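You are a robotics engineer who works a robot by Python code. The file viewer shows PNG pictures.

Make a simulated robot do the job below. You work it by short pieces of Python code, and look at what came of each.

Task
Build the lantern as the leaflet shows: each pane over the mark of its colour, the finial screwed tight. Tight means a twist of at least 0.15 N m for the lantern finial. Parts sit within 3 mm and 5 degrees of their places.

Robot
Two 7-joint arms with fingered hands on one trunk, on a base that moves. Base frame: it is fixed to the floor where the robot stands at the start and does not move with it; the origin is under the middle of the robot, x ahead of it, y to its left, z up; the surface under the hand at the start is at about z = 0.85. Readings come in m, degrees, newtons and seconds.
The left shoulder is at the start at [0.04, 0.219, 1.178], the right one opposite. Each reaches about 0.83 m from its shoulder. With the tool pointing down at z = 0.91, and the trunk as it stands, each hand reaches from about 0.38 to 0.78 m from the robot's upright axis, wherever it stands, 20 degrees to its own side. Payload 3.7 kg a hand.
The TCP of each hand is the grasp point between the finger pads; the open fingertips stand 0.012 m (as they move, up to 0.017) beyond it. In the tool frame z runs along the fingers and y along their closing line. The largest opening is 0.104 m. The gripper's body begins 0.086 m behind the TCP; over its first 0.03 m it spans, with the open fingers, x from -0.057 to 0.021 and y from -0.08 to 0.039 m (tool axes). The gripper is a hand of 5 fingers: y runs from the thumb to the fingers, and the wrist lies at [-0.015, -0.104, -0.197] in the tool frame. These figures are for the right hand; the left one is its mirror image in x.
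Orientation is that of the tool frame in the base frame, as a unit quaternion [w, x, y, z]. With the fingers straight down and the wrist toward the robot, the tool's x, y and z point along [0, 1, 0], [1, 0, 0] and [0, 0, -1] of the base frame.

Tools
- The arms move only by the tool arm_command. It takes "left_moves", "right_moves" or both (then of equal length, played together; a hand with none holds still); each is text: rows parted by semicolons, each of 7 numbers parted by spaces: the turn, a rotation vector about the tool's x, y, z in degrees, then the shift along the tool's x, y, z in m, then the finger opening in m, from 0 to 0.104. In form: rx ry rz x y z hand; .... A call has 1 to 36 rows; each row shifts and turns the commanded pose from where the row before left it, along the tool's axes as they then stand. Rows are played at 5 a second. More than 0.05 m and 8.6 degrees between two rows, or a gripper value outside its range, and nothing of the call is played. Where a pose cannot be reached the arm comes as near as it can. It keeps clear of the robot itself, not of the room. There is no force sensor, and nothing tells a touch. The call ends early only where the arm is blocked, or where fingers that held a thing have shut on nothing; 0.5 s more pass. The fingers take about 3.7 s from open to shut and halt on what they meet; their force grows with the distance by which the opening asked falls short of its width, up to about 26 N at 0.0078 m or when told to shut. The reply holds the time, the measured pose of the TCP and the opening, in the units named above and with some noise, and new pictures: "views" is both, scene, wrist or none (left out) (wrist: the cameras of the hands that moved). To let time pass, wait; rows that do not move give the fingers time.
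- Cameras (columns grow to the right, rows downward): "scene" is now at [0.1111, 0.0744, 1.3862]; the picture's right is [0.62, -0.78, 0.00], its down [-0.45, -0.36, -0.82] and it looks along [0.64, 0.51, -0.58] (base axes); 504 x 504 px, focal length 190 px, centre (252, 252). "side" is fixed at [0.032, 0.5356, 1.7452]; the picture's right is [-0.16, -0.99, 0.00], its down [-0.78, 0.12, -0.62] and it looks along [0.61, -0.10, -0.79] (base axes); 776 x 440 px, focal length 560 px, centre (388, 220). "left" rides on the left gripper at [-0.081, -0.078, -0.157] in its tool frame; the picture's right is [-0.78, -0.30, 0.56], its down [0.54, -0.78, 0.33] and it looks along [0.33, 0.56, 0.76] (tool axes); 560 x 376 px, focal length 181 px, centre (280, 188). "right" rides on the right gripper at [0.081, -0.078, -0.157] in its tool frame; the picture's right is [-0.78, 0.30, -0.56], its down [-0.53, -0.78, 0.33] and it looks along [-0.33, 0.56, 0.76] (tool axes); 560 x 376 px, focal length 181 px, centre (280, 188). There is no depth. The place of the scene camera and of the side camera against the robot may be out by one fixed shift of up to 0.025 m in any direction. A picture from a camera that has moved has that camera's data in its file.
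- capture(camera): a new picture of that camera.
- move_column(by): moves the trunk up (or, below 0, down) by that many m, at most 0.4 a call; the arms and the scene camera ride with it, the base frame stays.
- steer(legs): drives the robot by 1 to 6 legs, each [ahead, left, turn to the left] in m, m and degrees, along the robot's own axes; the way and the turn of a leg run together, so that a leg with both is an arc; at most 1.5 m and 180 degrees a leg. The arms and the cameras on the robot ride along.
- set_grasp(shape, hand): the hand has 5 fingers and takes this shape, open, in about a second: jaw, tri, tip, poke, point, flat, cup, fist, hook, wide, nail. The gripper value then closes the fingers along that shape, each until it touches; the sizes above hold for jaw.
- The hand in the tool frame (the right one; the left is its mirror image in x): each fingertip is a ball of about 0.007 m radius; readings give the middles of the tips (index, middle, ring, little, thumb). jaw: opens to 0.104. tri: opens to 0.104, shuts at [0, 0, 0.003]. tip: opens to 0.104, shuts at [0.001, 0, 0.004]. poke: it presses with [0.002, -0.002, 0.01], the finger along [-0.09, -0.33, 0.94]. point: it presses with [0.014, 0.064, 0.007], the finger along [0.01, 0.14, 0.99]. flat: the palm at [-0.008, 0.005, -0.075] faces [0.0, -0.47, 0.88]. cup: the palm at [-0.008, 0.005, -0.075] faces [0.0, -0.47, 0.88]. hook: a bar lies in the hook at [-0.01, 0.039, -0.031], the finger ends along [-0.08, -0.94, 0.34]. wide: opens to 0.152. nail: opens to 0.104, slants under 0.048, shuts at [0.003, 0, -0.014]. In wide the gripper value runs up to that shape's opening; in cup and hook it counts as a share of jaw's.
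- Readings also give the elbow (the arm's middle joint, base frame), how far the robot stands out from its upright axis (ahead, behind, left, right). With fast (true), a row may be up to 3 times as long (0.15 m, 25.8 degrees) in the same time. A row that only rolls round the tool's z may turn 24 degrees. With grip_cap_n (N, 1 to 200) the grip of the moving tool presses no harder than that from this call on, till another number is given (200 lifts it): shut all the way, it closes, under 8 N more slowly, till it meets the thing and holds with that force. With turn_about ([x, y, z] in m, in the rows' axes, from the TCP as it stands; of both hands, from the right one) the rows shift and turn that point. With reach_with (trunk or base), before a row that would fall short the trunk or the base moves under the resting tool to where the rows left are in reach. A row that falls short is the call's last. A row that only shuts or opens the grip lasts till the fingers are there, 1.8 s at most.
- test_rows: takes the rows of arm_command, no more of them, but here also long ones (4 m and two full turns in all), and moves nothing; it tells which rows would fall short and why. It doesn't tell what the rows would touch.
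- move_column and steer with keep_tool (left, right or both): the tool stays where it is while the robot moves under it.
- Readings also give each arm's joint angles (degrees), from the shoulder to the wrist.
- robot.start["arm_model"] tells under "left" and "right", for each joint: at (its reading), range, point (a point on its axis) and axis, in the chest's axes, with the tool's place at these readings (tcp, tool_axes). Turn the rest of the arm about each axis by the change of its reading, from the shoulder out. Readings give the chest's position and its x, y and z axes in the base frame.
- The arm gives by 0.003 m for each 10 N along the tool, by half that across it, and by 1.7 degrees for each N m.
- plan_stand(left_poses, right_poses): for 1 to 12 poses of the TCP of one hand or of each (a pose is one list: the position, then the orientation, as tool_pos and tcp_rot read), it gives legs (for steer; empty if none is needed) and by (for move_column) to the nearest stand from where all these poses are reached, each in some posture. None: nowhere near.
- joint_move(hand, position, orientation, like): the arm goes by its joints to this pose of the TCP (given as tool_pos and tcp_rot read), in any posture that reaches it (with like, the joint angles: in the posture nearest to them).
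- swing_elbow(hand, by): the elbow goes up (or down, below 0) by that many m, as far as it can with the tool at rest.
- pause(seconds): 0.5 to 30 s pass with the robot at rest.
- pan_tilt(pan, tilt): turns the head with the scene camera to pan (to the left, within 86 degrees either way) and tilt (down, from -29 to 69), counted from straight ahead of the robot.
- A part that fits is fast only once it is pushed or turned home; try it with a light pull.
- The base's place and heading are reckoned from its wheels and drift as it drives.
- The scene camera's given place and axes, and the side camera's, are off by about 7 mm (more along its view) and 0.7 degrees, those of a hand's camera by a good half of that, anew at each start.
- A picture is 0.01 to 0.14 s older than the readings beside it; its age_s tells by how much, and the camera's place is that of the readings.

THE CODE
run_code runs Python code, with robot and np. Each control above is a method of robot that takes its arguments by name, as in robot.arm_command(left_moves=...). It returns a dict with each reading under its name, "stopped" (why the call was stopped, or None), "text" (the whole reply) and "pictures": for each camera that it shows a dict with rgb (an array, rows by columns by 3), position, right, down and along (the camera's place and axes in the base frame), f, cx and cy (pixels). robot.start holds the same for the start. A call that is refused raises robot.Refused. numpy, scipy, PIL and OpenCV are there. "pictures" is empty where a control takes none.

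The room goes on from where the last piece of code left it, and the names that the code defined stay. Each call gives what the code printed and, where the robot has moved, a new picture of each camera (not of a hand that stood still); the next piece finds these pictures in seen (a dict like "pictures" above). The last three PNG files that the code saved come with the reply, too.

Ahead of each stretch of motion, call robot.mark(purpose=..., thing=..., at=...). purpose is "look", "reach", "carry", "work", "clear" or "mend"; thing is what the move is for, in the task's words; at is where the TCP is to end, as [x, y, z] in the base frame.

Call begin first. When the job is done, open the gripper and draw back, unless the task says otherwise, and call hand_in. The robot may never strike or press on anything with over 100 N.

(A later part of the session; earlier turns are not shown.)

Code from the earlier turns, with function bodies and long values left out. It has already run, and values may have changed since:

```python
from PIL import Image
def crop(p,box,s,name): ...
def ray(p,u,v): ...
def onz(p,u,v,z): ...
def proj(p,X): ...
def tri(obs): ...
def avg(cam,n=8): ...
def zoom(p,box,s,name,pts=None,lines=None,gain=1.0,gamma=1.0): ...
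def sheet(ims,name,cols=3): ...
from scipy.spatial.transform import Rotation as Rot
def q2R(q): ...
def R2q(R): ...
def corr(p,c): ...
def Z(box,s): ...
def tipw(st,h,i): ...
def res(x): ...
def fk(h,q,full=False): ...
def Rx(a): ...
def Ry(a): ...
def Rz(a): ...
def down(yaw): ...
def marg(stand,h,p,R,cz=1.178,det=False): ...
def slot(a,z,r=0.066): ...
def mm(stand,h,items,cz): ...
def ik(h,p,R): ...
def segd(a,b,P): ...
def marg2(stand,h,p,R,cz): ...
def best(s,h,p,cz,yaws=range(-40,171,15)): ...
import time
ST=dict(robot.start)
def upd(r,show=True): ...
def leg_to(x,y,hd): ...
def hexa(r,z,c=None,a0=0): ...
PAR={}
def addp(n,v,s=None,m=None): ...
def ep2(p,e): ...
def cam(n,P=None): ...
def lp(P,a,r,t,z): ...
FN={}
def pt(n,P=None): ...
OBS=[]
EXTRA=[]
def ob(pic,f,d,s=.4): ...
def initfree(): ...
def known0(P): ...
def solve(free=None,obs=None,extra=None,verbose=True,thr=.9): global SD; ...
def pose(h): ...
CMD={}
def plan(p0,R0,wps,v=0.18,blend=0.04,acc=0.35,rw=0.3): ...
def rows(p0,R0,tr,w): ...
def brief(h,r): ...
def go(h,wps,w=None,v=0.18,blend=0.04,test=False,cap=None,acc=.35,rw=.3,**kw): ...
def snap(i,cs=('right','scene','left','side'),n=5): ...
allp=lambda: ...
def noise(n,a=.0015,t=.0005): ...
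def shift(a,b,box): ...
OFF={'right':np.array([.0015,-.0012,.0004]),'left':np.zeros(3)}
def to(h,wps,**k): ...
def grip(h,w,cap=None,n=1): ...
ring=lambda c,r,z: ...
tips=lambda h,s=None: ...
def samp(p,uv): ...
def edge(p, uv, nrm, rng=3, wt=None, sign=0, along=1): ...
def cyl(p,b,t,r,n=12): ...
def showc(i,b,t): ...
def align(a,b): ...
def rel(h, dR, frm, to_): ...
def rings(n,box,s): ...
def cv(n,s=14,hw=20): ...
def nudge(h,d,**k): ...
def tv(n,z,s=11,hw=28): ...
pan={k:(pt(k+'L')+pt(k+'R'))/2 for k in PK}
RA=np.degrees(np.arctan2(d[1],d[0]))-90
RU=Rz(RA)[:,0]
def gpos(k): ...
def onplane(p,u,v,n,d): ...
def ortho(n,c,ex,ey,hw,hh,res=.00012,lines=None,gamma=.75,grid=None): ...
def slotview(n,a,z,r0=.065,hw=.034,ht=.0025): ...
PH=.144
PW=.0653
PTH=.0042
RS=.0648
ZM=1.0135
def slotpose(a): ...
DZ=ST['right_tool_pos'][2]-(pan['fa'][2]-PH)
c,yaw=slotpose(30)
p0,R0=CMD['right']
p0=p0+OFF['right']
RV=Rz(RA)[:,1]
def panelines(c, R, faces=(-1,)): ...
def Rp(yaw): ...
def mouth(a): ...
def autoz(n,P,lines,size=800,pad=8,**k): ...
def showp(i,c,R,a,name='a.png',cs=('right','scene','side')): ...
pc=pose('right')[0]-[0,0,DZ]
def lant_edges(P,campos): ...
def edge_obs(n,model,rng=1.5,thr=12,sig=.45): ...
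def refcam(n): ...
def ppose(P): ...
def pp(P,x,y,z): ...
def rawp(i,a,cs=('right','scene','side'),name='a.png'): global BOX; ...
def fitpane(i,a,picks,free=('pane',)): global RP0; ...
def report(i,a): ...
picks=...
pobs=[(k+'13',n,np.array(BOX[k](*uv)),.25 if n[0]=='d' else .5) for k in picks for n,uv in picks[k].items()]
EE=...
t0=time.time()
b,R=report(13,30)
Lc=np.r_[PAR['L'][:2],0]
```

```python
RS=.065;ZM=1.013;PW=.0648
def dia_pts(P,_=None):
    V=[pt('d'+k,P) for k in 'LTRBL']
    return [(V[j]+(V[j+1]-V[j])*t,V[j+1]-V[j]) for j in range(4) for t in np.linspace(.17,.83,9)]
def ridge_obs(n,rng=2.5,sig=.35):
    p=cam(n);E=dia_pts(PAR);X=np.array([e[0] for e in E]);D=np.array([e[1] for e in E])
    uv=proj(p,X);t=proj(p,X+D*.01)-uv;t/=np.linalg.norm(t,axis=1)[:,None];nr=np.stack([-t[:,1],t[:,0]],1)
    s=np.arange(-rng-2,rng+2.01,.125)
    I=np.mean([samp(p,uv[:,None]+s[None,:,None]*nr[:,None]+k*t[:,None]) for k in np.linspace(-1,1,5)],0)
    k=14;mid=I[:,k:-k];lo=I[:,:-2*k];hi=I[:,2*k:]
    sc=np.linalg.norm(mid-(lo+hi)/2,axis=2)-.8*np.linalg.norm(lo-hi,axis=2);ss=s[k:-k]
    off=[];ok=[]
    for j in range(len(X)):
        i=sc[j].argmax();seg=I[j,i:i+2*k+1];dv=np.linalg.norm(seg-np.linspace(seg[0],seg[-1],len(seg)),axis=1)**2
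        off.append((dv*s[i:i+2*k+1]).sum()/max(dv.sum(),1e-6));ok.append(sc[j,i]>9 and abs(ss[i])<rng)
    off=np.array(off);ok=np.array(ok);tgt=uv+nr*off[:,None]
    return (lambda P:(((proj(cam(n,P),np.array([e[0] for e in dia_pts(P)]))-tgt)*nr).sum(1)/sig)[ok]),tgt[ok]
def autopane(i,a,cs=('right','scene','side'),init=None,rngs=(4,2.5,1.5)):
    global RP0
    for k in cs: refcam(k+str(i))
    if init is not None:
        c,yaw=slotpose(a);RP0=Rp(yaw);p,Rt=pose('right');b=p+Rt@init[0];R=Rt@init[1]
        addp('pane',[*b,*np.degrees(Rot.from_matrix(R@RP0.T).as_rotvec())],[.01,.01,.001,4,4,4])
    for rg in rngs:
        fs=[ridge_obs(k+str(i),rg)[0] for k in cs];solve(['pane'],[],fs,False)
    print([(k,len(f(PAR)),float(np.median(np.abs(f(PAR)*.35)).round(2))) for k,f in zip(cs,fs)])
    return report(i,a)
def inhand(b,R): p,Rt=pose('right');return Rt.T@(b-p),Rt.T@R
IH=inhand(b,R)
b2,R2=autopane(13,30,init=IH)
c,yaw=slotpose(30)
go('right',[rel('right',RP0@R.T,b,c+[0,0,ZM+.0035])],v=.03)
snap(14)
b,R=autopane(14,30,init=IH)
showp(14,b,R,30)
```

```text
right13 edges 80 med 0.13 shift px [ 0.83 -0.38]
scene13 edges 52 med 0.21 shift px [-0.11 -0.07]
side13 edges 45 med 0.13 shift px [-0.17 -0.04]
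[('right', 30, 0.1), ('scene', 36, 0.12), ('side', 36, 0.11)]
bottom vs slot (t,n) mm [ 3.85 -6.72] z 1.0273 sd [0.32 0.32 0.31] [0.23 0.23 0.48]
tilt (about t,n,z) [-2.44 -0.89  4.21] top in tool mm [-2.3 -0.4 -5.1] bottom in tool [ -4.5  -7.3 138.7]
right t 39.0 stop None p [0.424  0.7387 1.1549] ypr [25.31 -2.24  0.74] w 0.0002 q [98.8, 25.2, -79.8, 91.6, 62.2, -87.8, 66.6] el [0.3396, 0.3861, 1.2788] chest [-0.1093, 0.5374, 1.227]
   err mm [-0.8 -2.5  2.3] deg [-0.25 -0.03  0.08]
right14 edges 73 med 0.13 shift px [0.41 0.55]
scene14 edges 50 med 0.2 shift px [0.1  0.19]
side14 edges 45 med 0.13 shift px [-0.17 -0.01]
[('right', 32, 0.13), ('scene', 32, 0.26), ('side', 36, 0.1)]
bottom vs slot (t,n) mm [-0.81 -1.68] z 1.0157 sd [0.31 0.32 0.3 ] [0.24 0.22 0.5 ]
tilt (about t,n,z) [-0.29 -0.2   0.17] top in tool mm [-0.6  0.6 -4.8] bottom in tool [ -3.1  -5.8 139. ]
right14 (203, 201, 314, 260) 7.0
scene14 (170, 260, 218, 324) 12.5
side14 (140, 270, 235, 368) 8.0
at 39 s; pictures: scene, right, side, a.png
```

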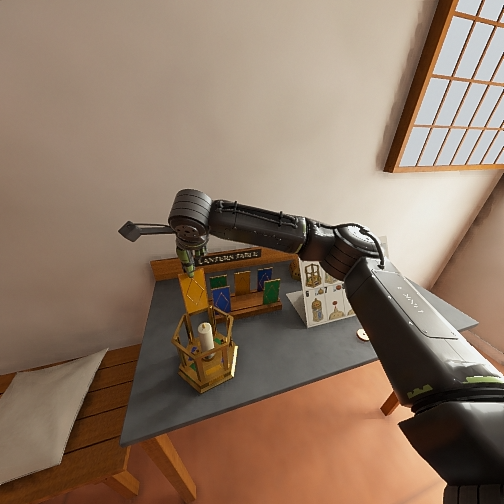

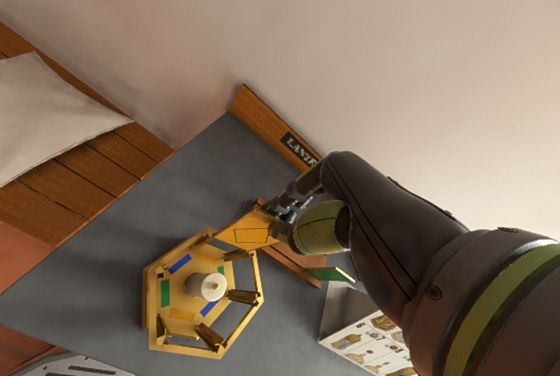

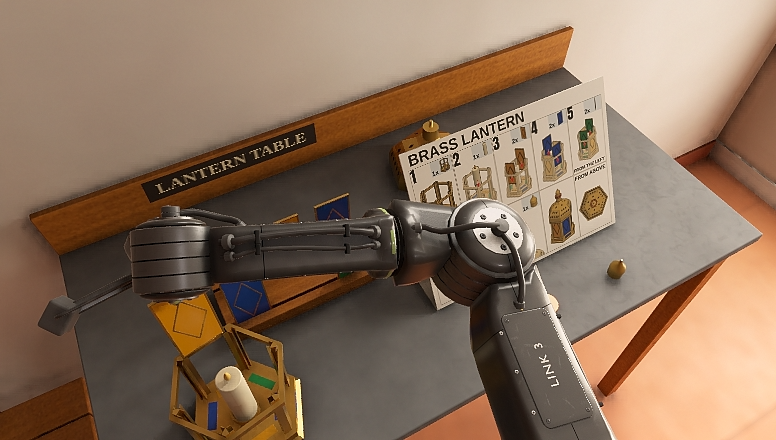

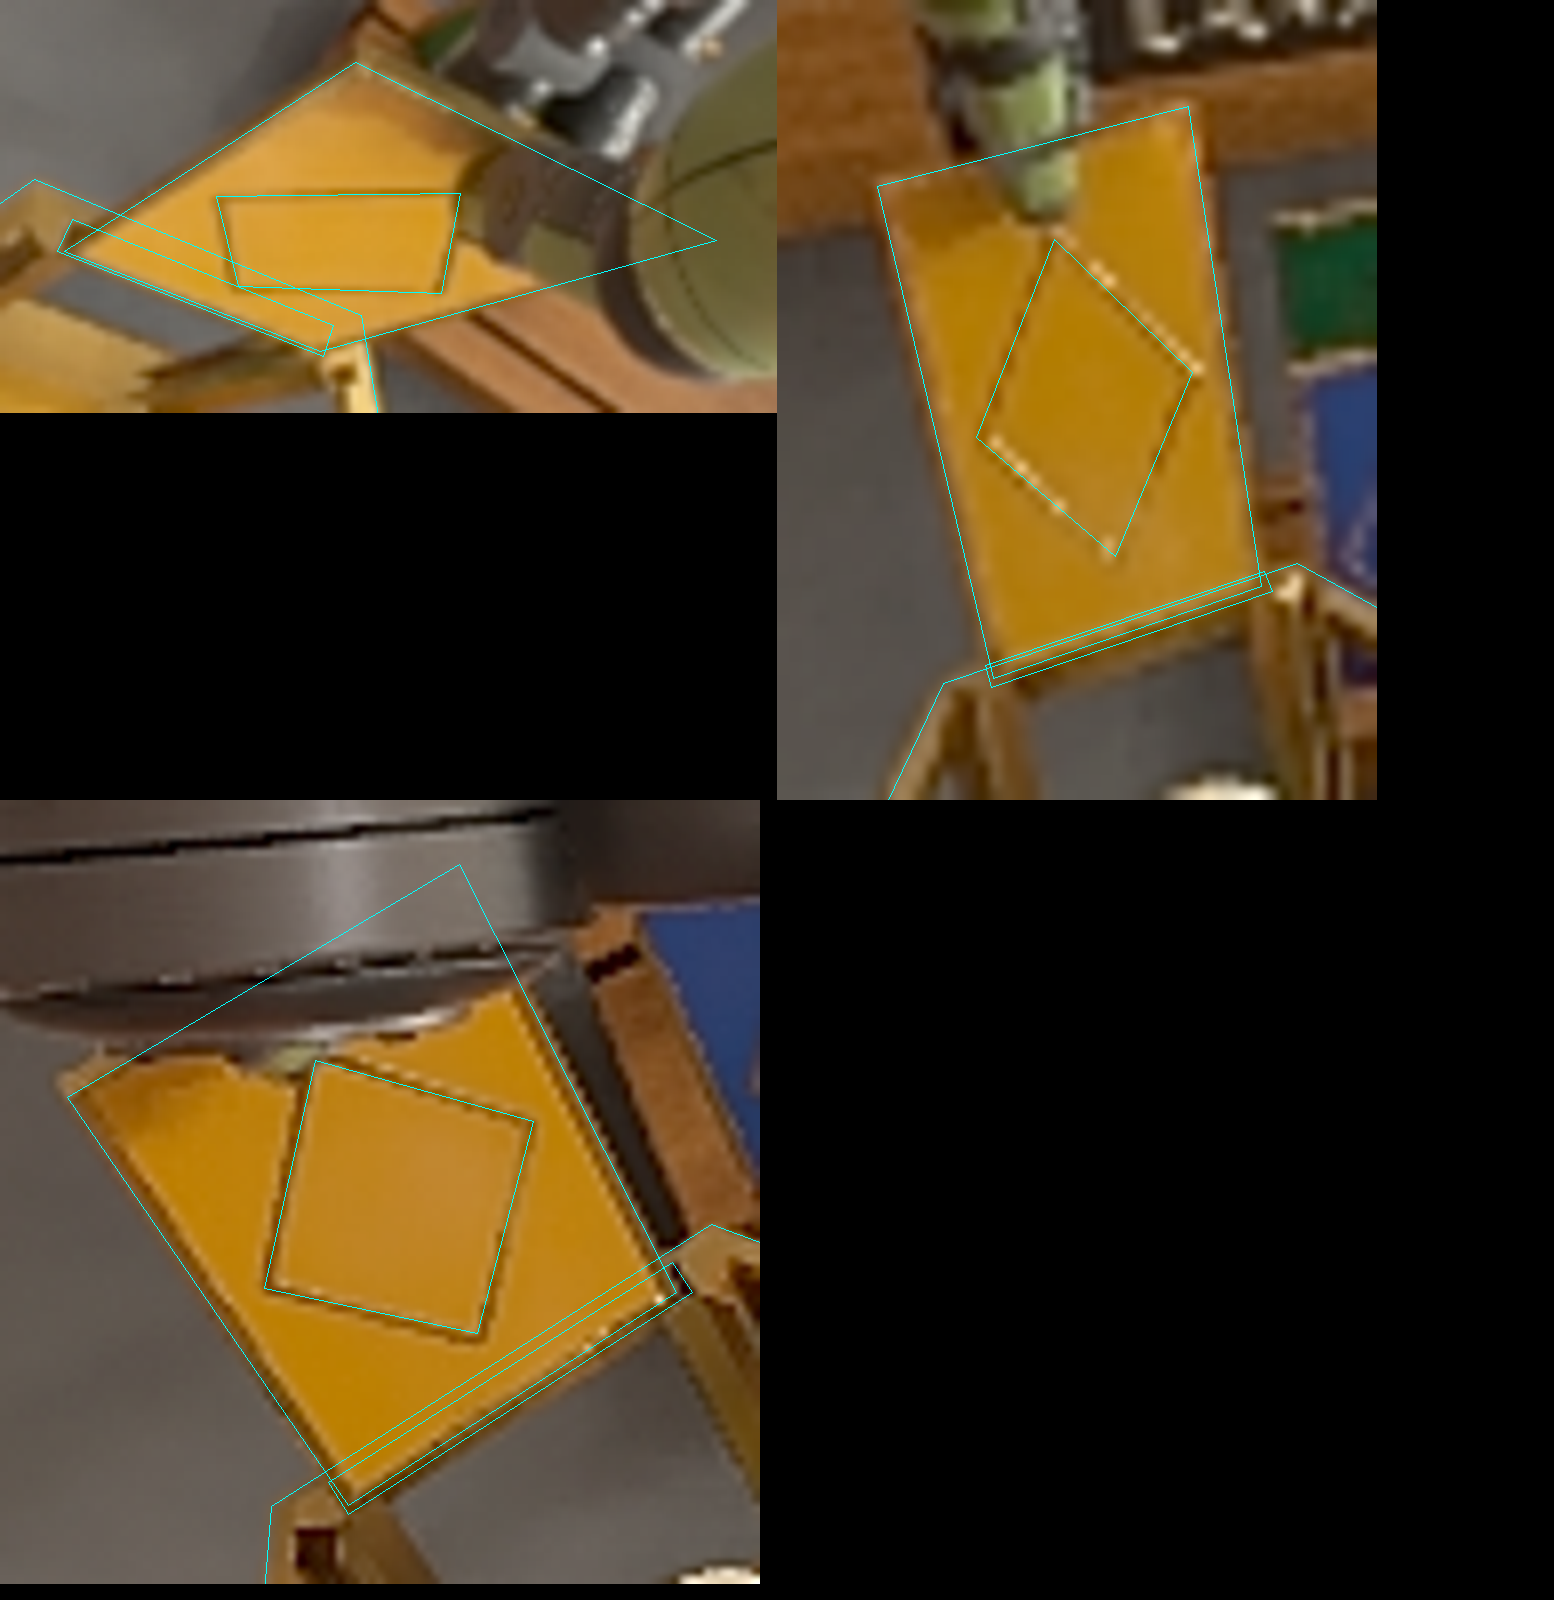

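```python
for nm,(sx,sz) in dict(L=(-1,0),R=(1,0),T=(0,1),B=(0,-1)).items(): FN['d'+nm]=lambda P,sx=sx,sz=sz:pp(P,sx*P['dia'][0],-PTH/2-.0006,P['dia'][2]+sz*P['dia'][1])
b,R=autopane(14,30,rngs=(1.5,))
IH=inhand(b,R)
dR=RP0@R.T
go('right',[rel('right',dR,b,c+[0,0,ZM+.002]),rel('right',dR,b,c+[0,0,ZM-.014])],v=.015,acc=.02,blend=.0005)
snap(15)
b,R=autopane(15,30,init=IH)
showp(15,b,R,30)
```

```text
right14 edges 73 med 0.12 shift px [0.41 0.56]
scene14 edges 49 med 0.25 shift px [0.09 0.19]
side14 edges 45 med 0.12 shift px [-0.17 -0.01]
[('right', 33, 0.13), ('scene', 33, 0.26), ('side', 36, 0.09)]
bottom vs slot (t,n) mm [-0.84 -1.04] z 1.0157 sd [0.3  0.31 0.3 ] [0.23 0.22 0.49]
tilt (about t,n,z) [-0.28 -0.19  0.15] top in tool mm [-0.6  1.2 -4.7] bottom in tool [ -3.   -5.1 139.1]
right t 41.0 stop None p [0.4262 0.7395 1.1395] ypr [25.29 -2.45  1.28] w 0.0002 q [97.4, 26.0, -81.0, 93.1, 60.9, -86.1, 68.1] el [0.3392, 0.3844, 1.2693] chest [-0.1107, 0.5376, 1.228]
   err mm [ 0.4 -0.8  3.5] deg [0.02 0.16 0.24]
right15 edges 76 med 0.2 shift px [ 0.53 -0.07]
scene15 edges 47 med 0.13 shift px [-0.02  0.03]
side15 edges 46 med 0.15 shift px [-0.16 -0.01]
[('right', 29, 0.1), ('scene', 33, 0.2), ('side', 31, 0.11)]
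bottom vs slot (t,n) mm [-0.49  0.34] z 1.0001 sd [0.38 0.36 0.34] [0.27 0.28 0.47]
tilt (about t,n,z) [ 0.13  0.33 -0.61] top in tool mm [-2.  -0.7 -4.7] bottom in tool [ -4.3  -6.5 139.2]
right15 (204, 201, 314, 260) 7.0
scene15 (171, 265, 218, 326) 13.0
side15 (145, 275, 235, 370) 8.0
at 41 s; pictures: scene, right, side, a.png
```

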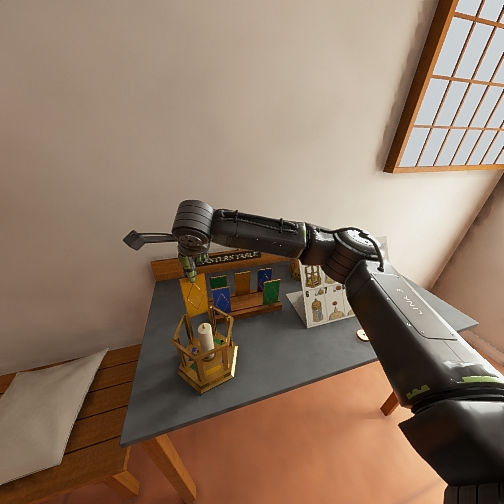

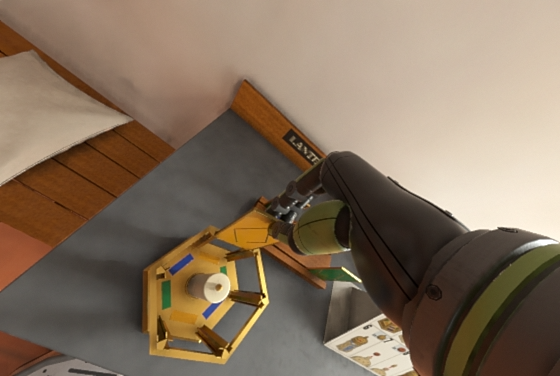

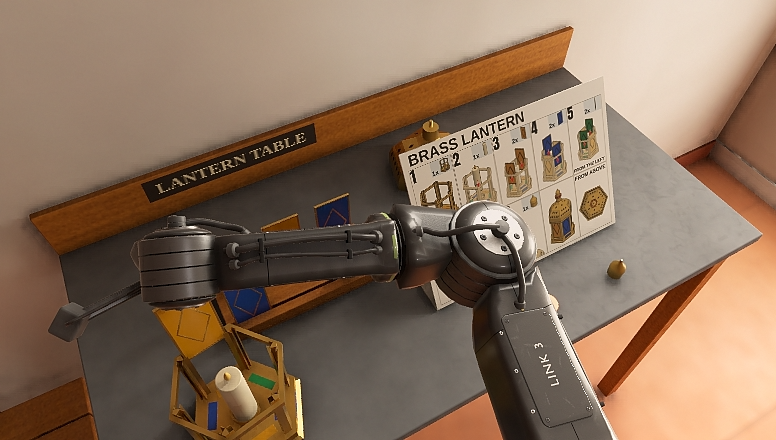

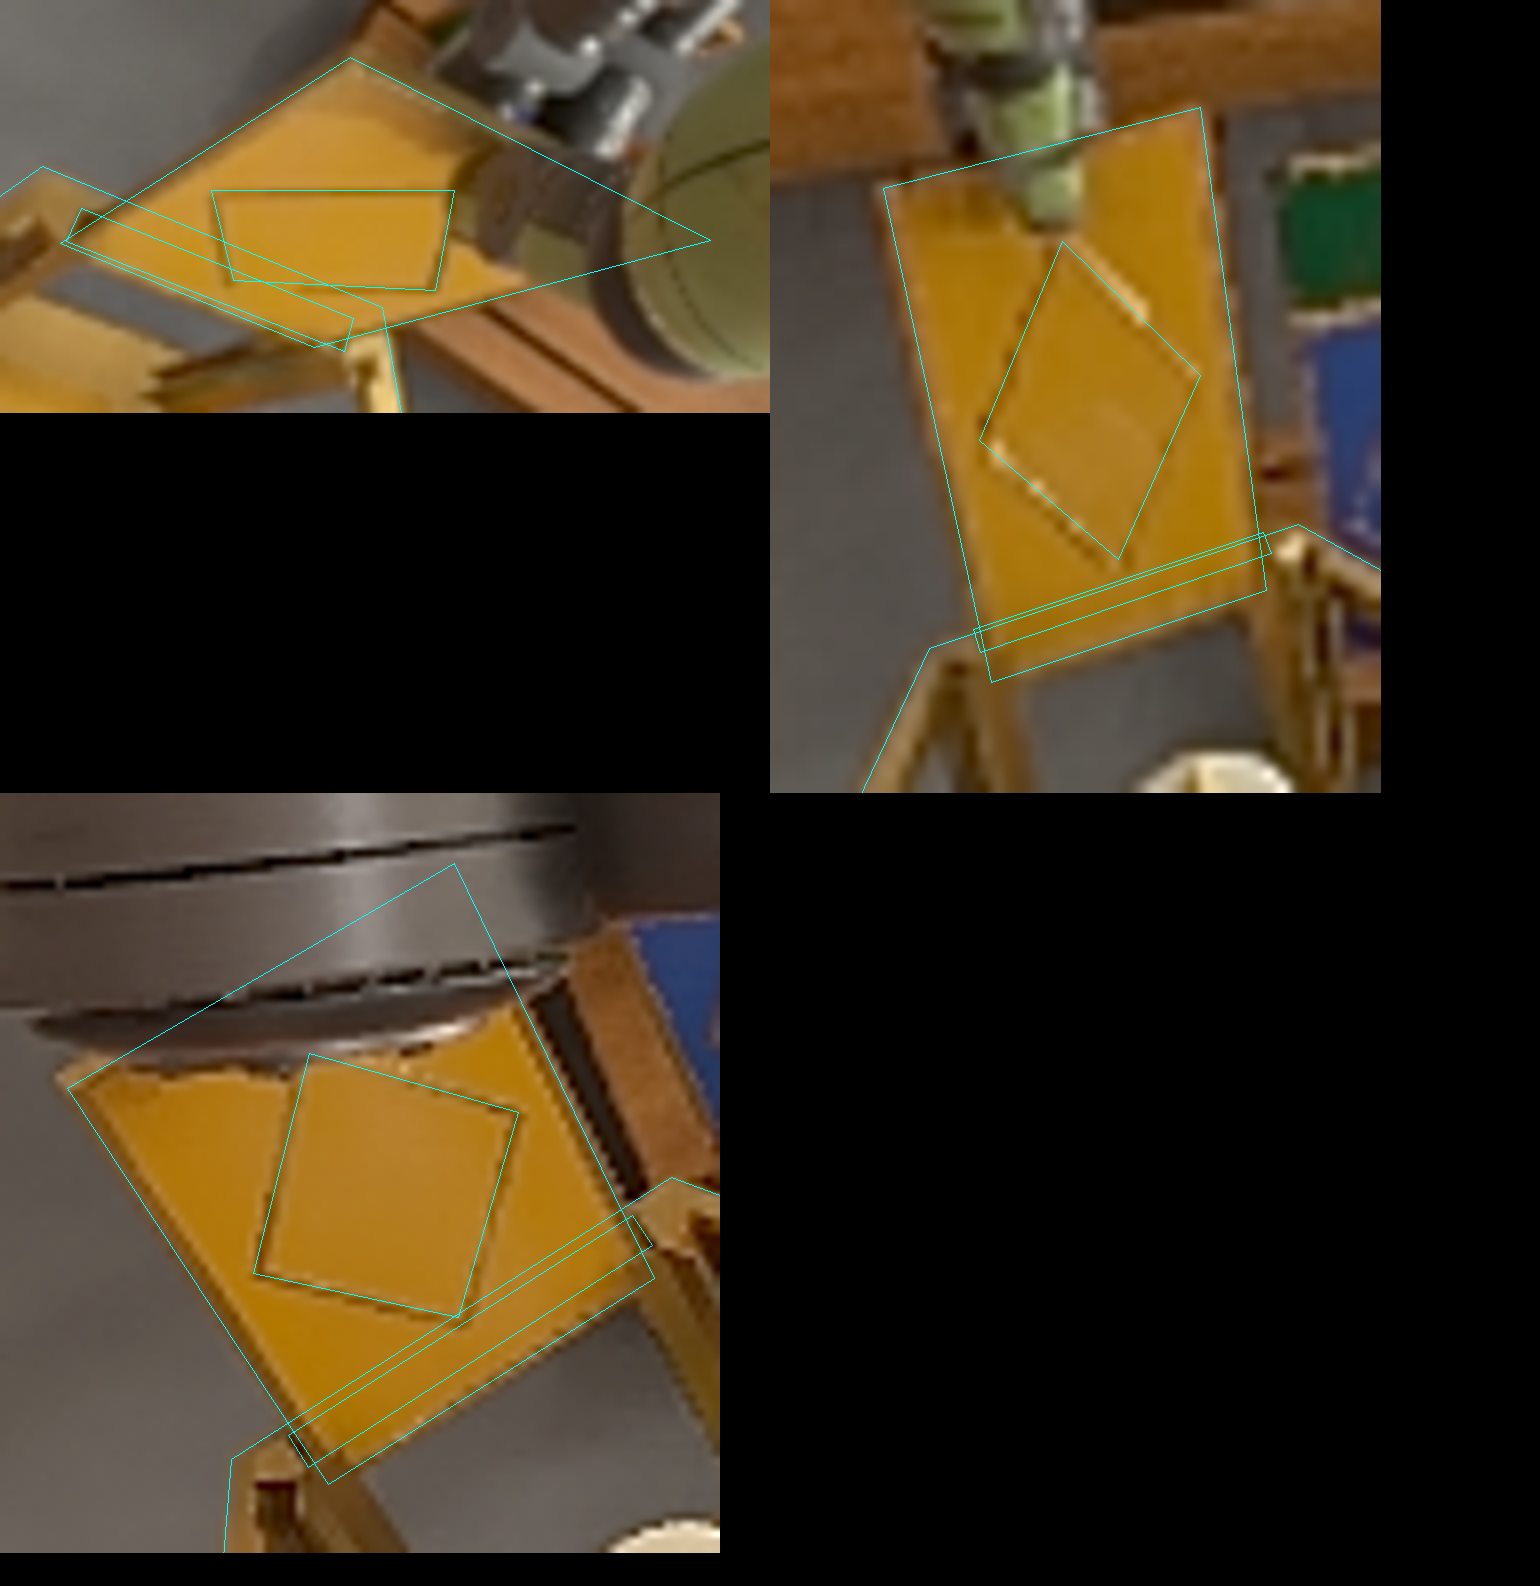

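```python
ZF=PAR['Lg'][3]
nudge('right',[0,0,ZF-.0015-b[2]],v=.06,acc=.12)
snap(16);print(ST['right_fingertips'])
print(shift('side13','side16',(265,402,310,440)))
showp(16,c+[0,0,ZF],RP0,30,cs=('right','scene','side','left'))
```

```text
right t 44.0 stop None p [0.4251 0.7394 1.0199] ypr [25.23 -2.86  1.27] w 0.0002 q [86.2, 27.5, -87.6, 96.4, 48.8, -77.7, 75.2] el [0.3399, 0.3784, 1.207] chest [-0.1113, 0.537, 1.2266]
   err mm [-0.7 -0.9  5.9] deg [ 0.19 -0.22  0.17]
[[0.0116, 0.0051, 0.0047], [-0.0106, 0.0067, 0.0037], [-0.0243, -0.004, -0.0662], [-0.0371, -0.005, -0.0711], [0.0014, -0.0081, 0.0031]]
(array([0.0182, 0.033 ], dtype=float32), 0.998)
right16 (205, 198, 314, 259) 7.0
scene16 (178, 296, 221, 351) 14.5
side16 (173, 319, 252, 402) 9.5
left16 (433, -19, 492, 80) 8.0
at 44 s; pictures: scene, right, side, a.png
```

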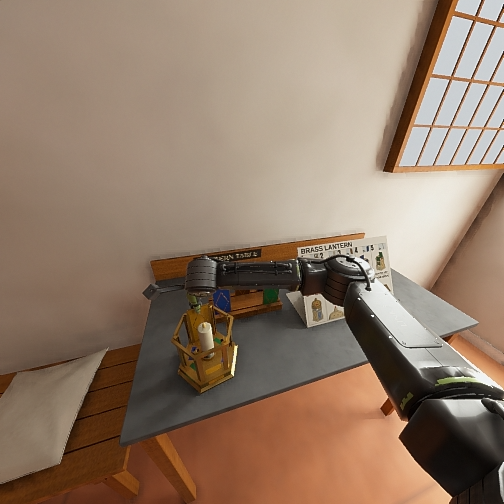

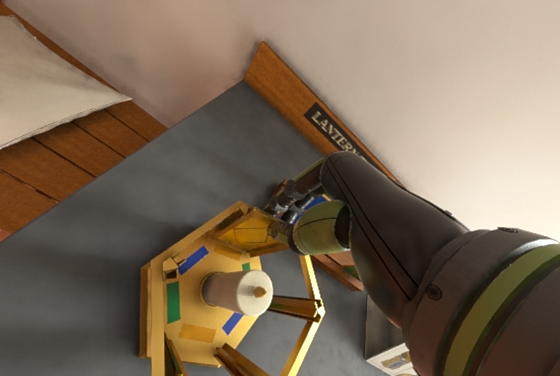

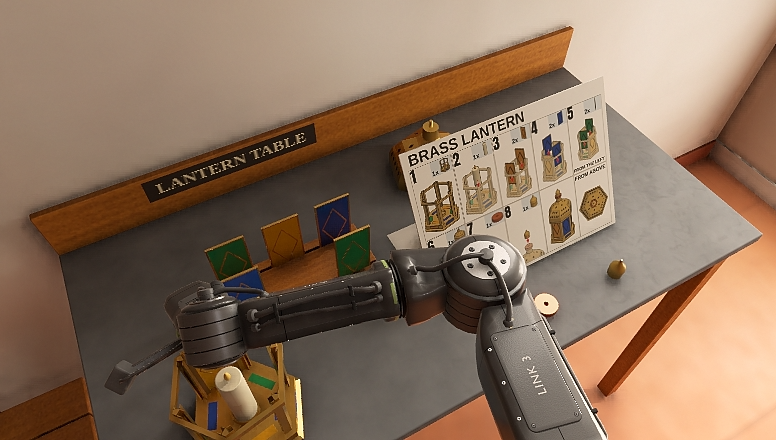

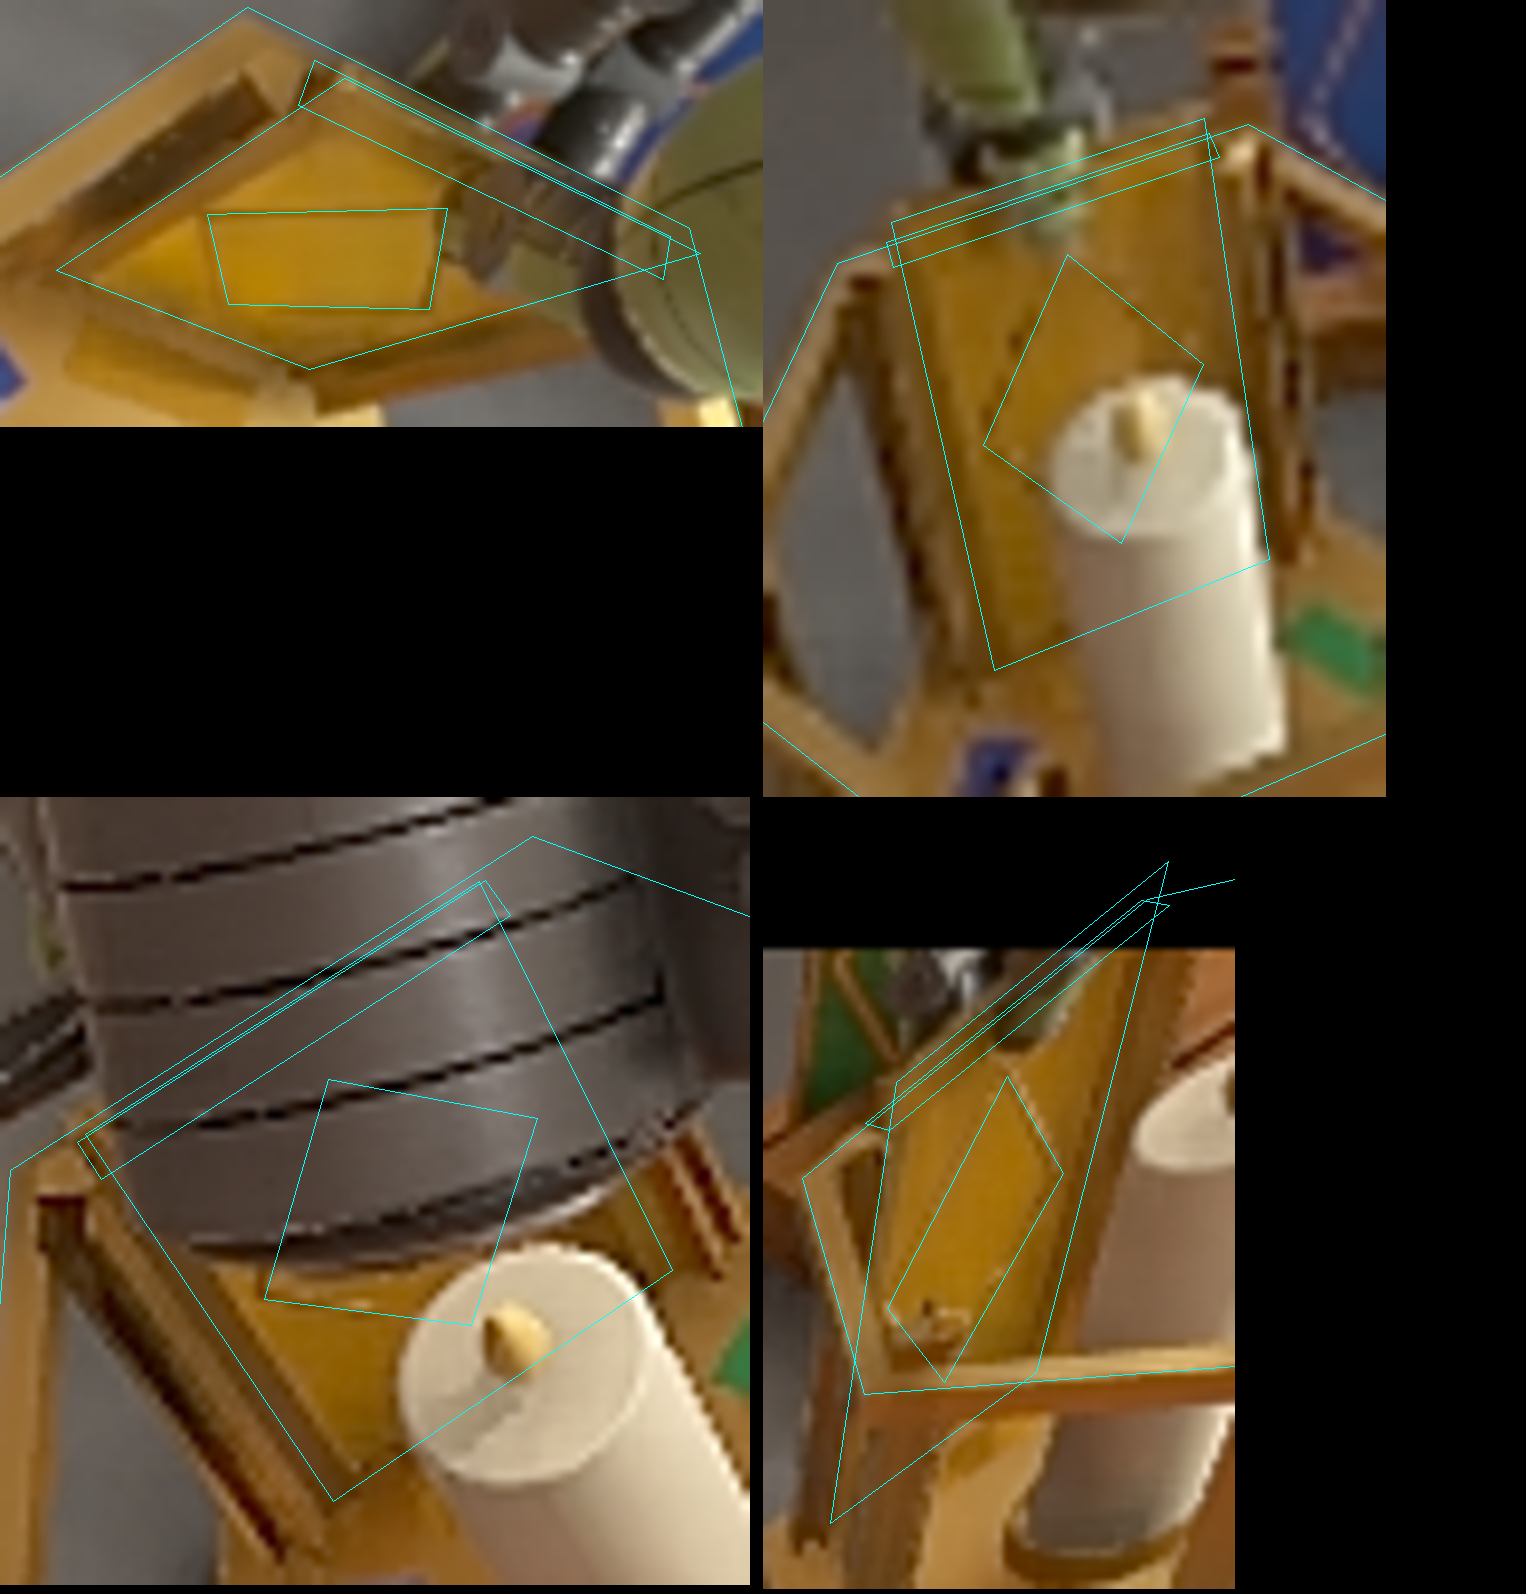

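```python
def fetch(k,colour):
    p,_=pose('right')
    robot.mark(purpose='clear',thing=LAST+' pane',at=[float(p[0]),float(p[1]),1.05])
    grip('right',.024)
    g=gpos(k);robot.mark(purpose='reach',thing=colour+' pane',at=[float(x) for x in g])
    p0,R0=CMD['right'];p0=p0+OFF['right']
    to('right',[([p0[0],p0[1],1.062],R0),([g[0],g[1],1.05],down(RA-2)),(g,down(RA-2))],blend=.02,v=.16)
LAST='amber'
fetch('ba','amber')
snap(17)
for n in ('right16','left16','side16','scene16'): refcam(n)
def showg(i,k): sheet([autoz(n+str(i),[pt(k+'L'),pt(k+'R'),pt(k+'L')-[0,0,.1]],None,pts=[pt(k+'L'),pt(k+'R')]+tips('right'),gamma=.75) for n in ('right','side')],'b.png',2)
showg(17,'ba')
sheet([tv(n,1.005,s=9,hw=28) for n in ('right16','left16','scene16','side16')],'a.png',2)
```

```text
right t 45.5 stop None p [0.4242 0.7391 1.0158] ypr [25.14 -2.57  1.09] w 0.0225 q [86.0, 27.4, -87.8, 96.4, 48.7, -77.6, 75.3] el [0.3397, 0.3813, 1.208] chest [-0.1109, 0.5377, 1.2264]
   err mm [-1.6 -1.2  1.8] deg [-0.1  -0.03  0.08]
   tips [[0.0082, 0.02, 0.0035], [-0.008, 0.0191, 0.0031], [-0.0246, -0.0062, -0.0567], [-0.0365, -0.0085, -0.0618], [0.0, -0.0191, 0.0032]]
right t 48.6 stop None p [0.6392 0.6223 1.0021] ypr [16.42 -0.25  0.05] w 0.0225 q [84.4, 30.4, -84.0, 54.4, 60.8, -59.9, 41.1] el [0.3431, 0.3617, 1.203] chest [-0.1092, 0.5365, 1.2292]
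   err mm [ 0.7 -1.5  3. ] deg [ 0.12 -0.23 -0.08]
right16 edges 65 med 0.15 shift px [-0.62  1.32]
left16 edges 41 med 0.3 shift px [-0.68  0.53]
side16 edges 40 med 0.12 shift px [-0.22 -0.09]
scene16 edges 45 med 0.13 shift px [-0.03 -0.04]
right17 (212, 199, 312, 244) 8.0
side17 (253, 205, 306, 270) 12.0
at 49 s; pictures: scene, right, side, b.png, a.png
```

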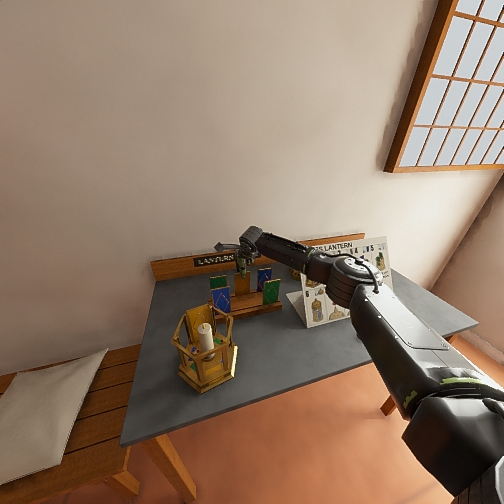

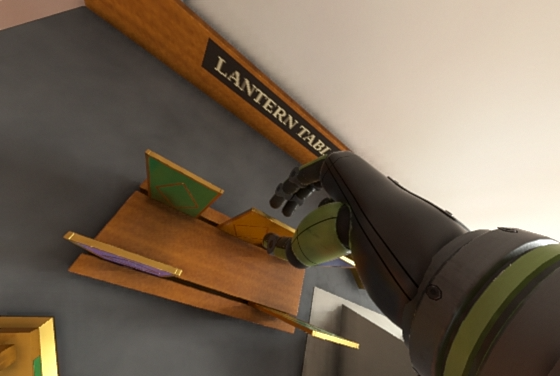

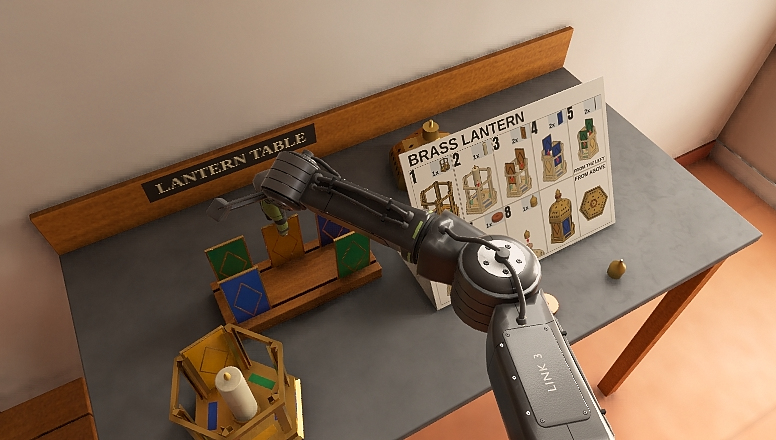

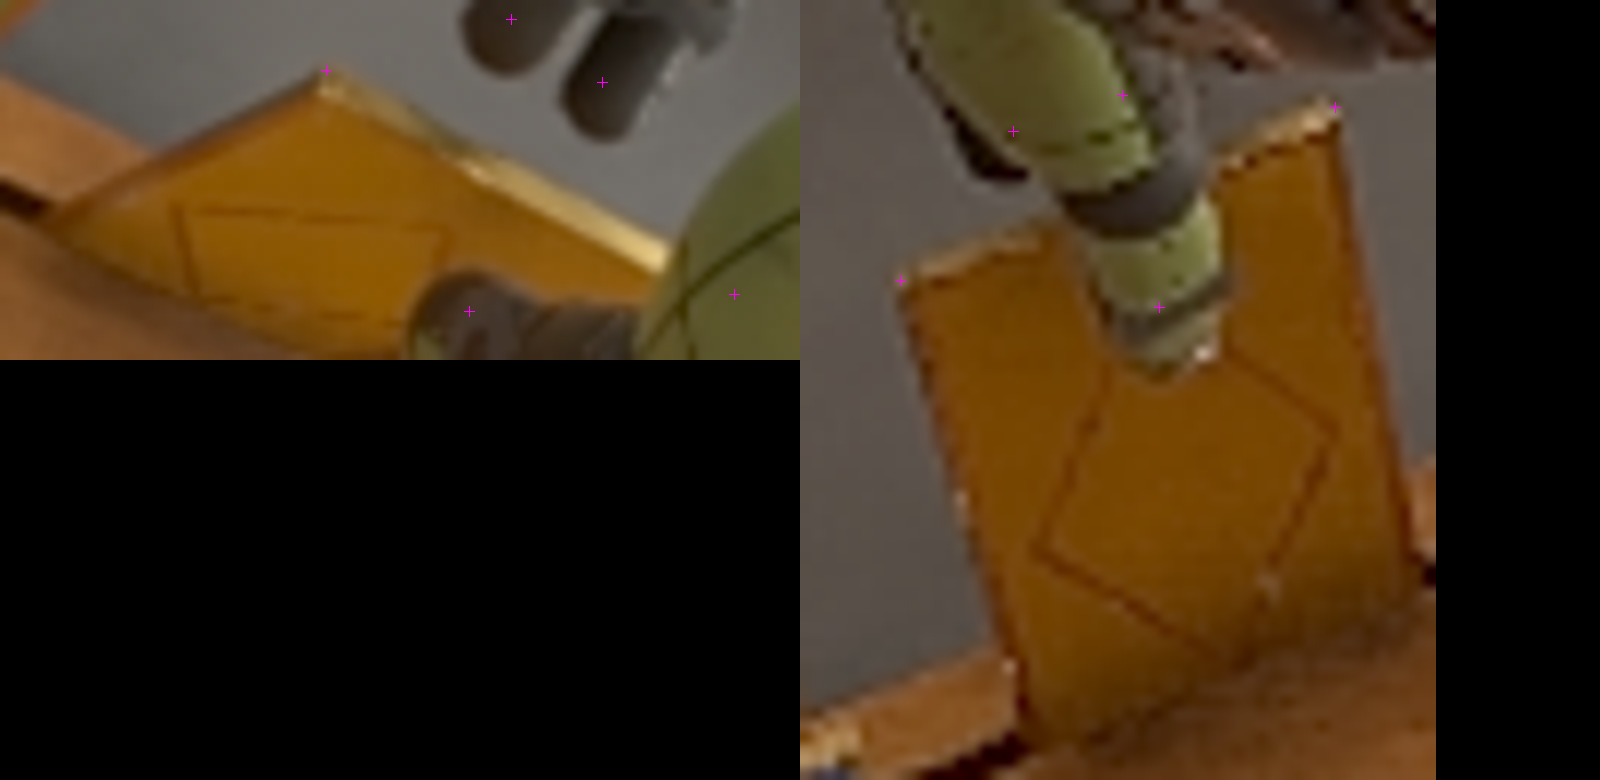

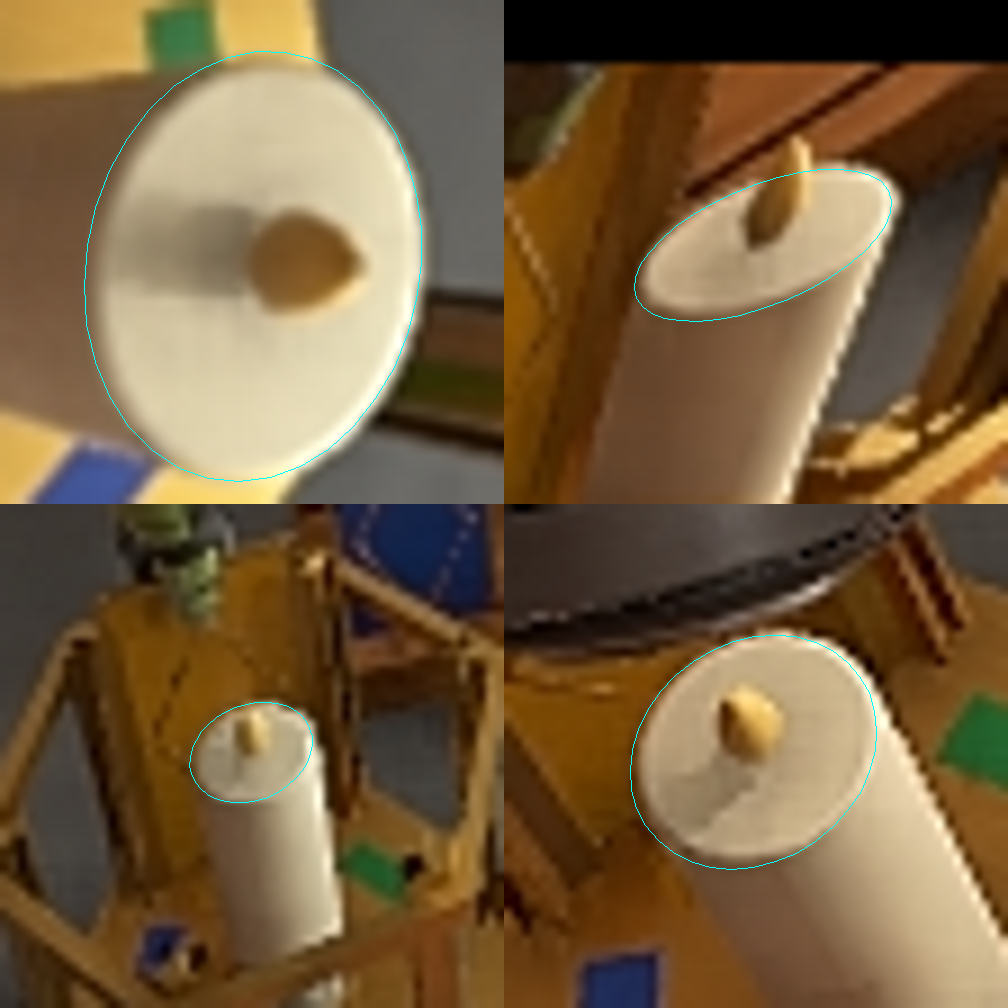

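```python
IH0=(np.array([-.003,-.006,.139]),IH[1].copy())
def hover(a,ih,dz):
    c,yaw=slotpose(a);Rt=Rp(yaw)@ih[1].T;return c+[0,0,ZM+dz]-Rt@ih[0],Rt
def carry(k,a,colour,via,i,cs=('right','scene','side')):
    global DZ,b,R,c,yaw,LAST
    grip('right',0,cap=14);LAST=colour
    DZ=ST['right_tool_pos'][2]-(pan[k][2]-PH);ih=(np.r_[IH0[0][:2],DZ],IH0[1])
    c,yaw=slotpose(a);robot.mark(purpose='carry',thing=colour+' pane',at=[float(c[0]),float(c[1]),1.019])
    p0,R0=CMD['right'];OFF['right']=np.array([0,-.0013,.0028]);p0=p0+OFF['right'];hp,hR=hover(a,ih,.008)
    to('right',[(p0+[0,0,.07],R0),(p0+RU*via[0]+RV*via[1]+[0,0,.185],down(RA-2+(yaw-RA)*.15)),([hp[0],hp[1],1.19],hR),(hp,hR)],blend=[.03,.04,.015],v=.2)
    snap(i);print(ST['right_fingertips'])
    b,R=autopane(i,a,cs,init=ih)
    showp(i,b,R,a,cs=('right','scene','side','left'))
carry('ba',210,'amber',(-.085,0),18,cs=('right','scene'))
```

```text
right t 49.9 stop None p [0.6392 0.6227 1.0017] ypr [16.42 -0.25  0.05] w 0.0002 q [84.4, 30.4, -84.0, 54.4, 60.8, -59.9, 41.1] el [0.3431, 0.3617, 1.203] chest [-0.1091, 0.5365, 1.2291]
   err mm [ 0.7 -1.1  2.6] deg [ 0.12 -0.23 -0.08]
   tips [[0.0092, 0.0058, 0.0047], [-0.0087, 0.0066, 0.0048], [-0.025, -0.006, -0.057], [-0.0358, -0.0077, -0.0618], [-0.0007, -0.0081, 0.003]]
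right t 53.3 stop None p [0.311  0.6746 1.1592] ypr [25.15 -2.28  0.9 ] w 0.0002 q [103.9, 32.6, -79.2, 120.2, 69.8, -98.2, 86.5] el [0.334, 0.3434, 1.2986] chest [-0.1107, 0.5367, 1.2287]
   err mm [-1.3 -1.2  0.5] deg [-0.14  0.19 -0.01]
[[0.0095, 0.0054, 0.0037], [-0.0087, 0.0066, 0.0048], [-0.0252, -0.0047, -0.0665], [-0.0373, -0.0061, -0.0715], [-0.0012, -0.0073, 0.0036]]
right18 edges 42 med 0.21 shift px [ 0.14 -0.18]
scene18 edges 45 med 0.18 shift px [-0.04  0.05]
[('right', 25, 0.12), ('scene', 35, 0.09)]
bottom vs slot (t,n) mm [-0.04  1.44] z 1.0185 sd [0.5  0.47 0.48] [0.35 0.36 0.77]
tilt (about t,n,z) [0.03 0.62 1.04] top in tool mm [-2.7  2.9 -3.2] bottom in tool [ -3.4  -2.9 140.7]
right18 (201, 201, 313, 260) 7.0
scene18 (180, 288, 232, 361) 10.5
side18 (192, 341, 283, 441) 8.0
left18 (496, -156, 648, 50) 3.5
at 53 s; pictures: scene, right, side, a.png
```

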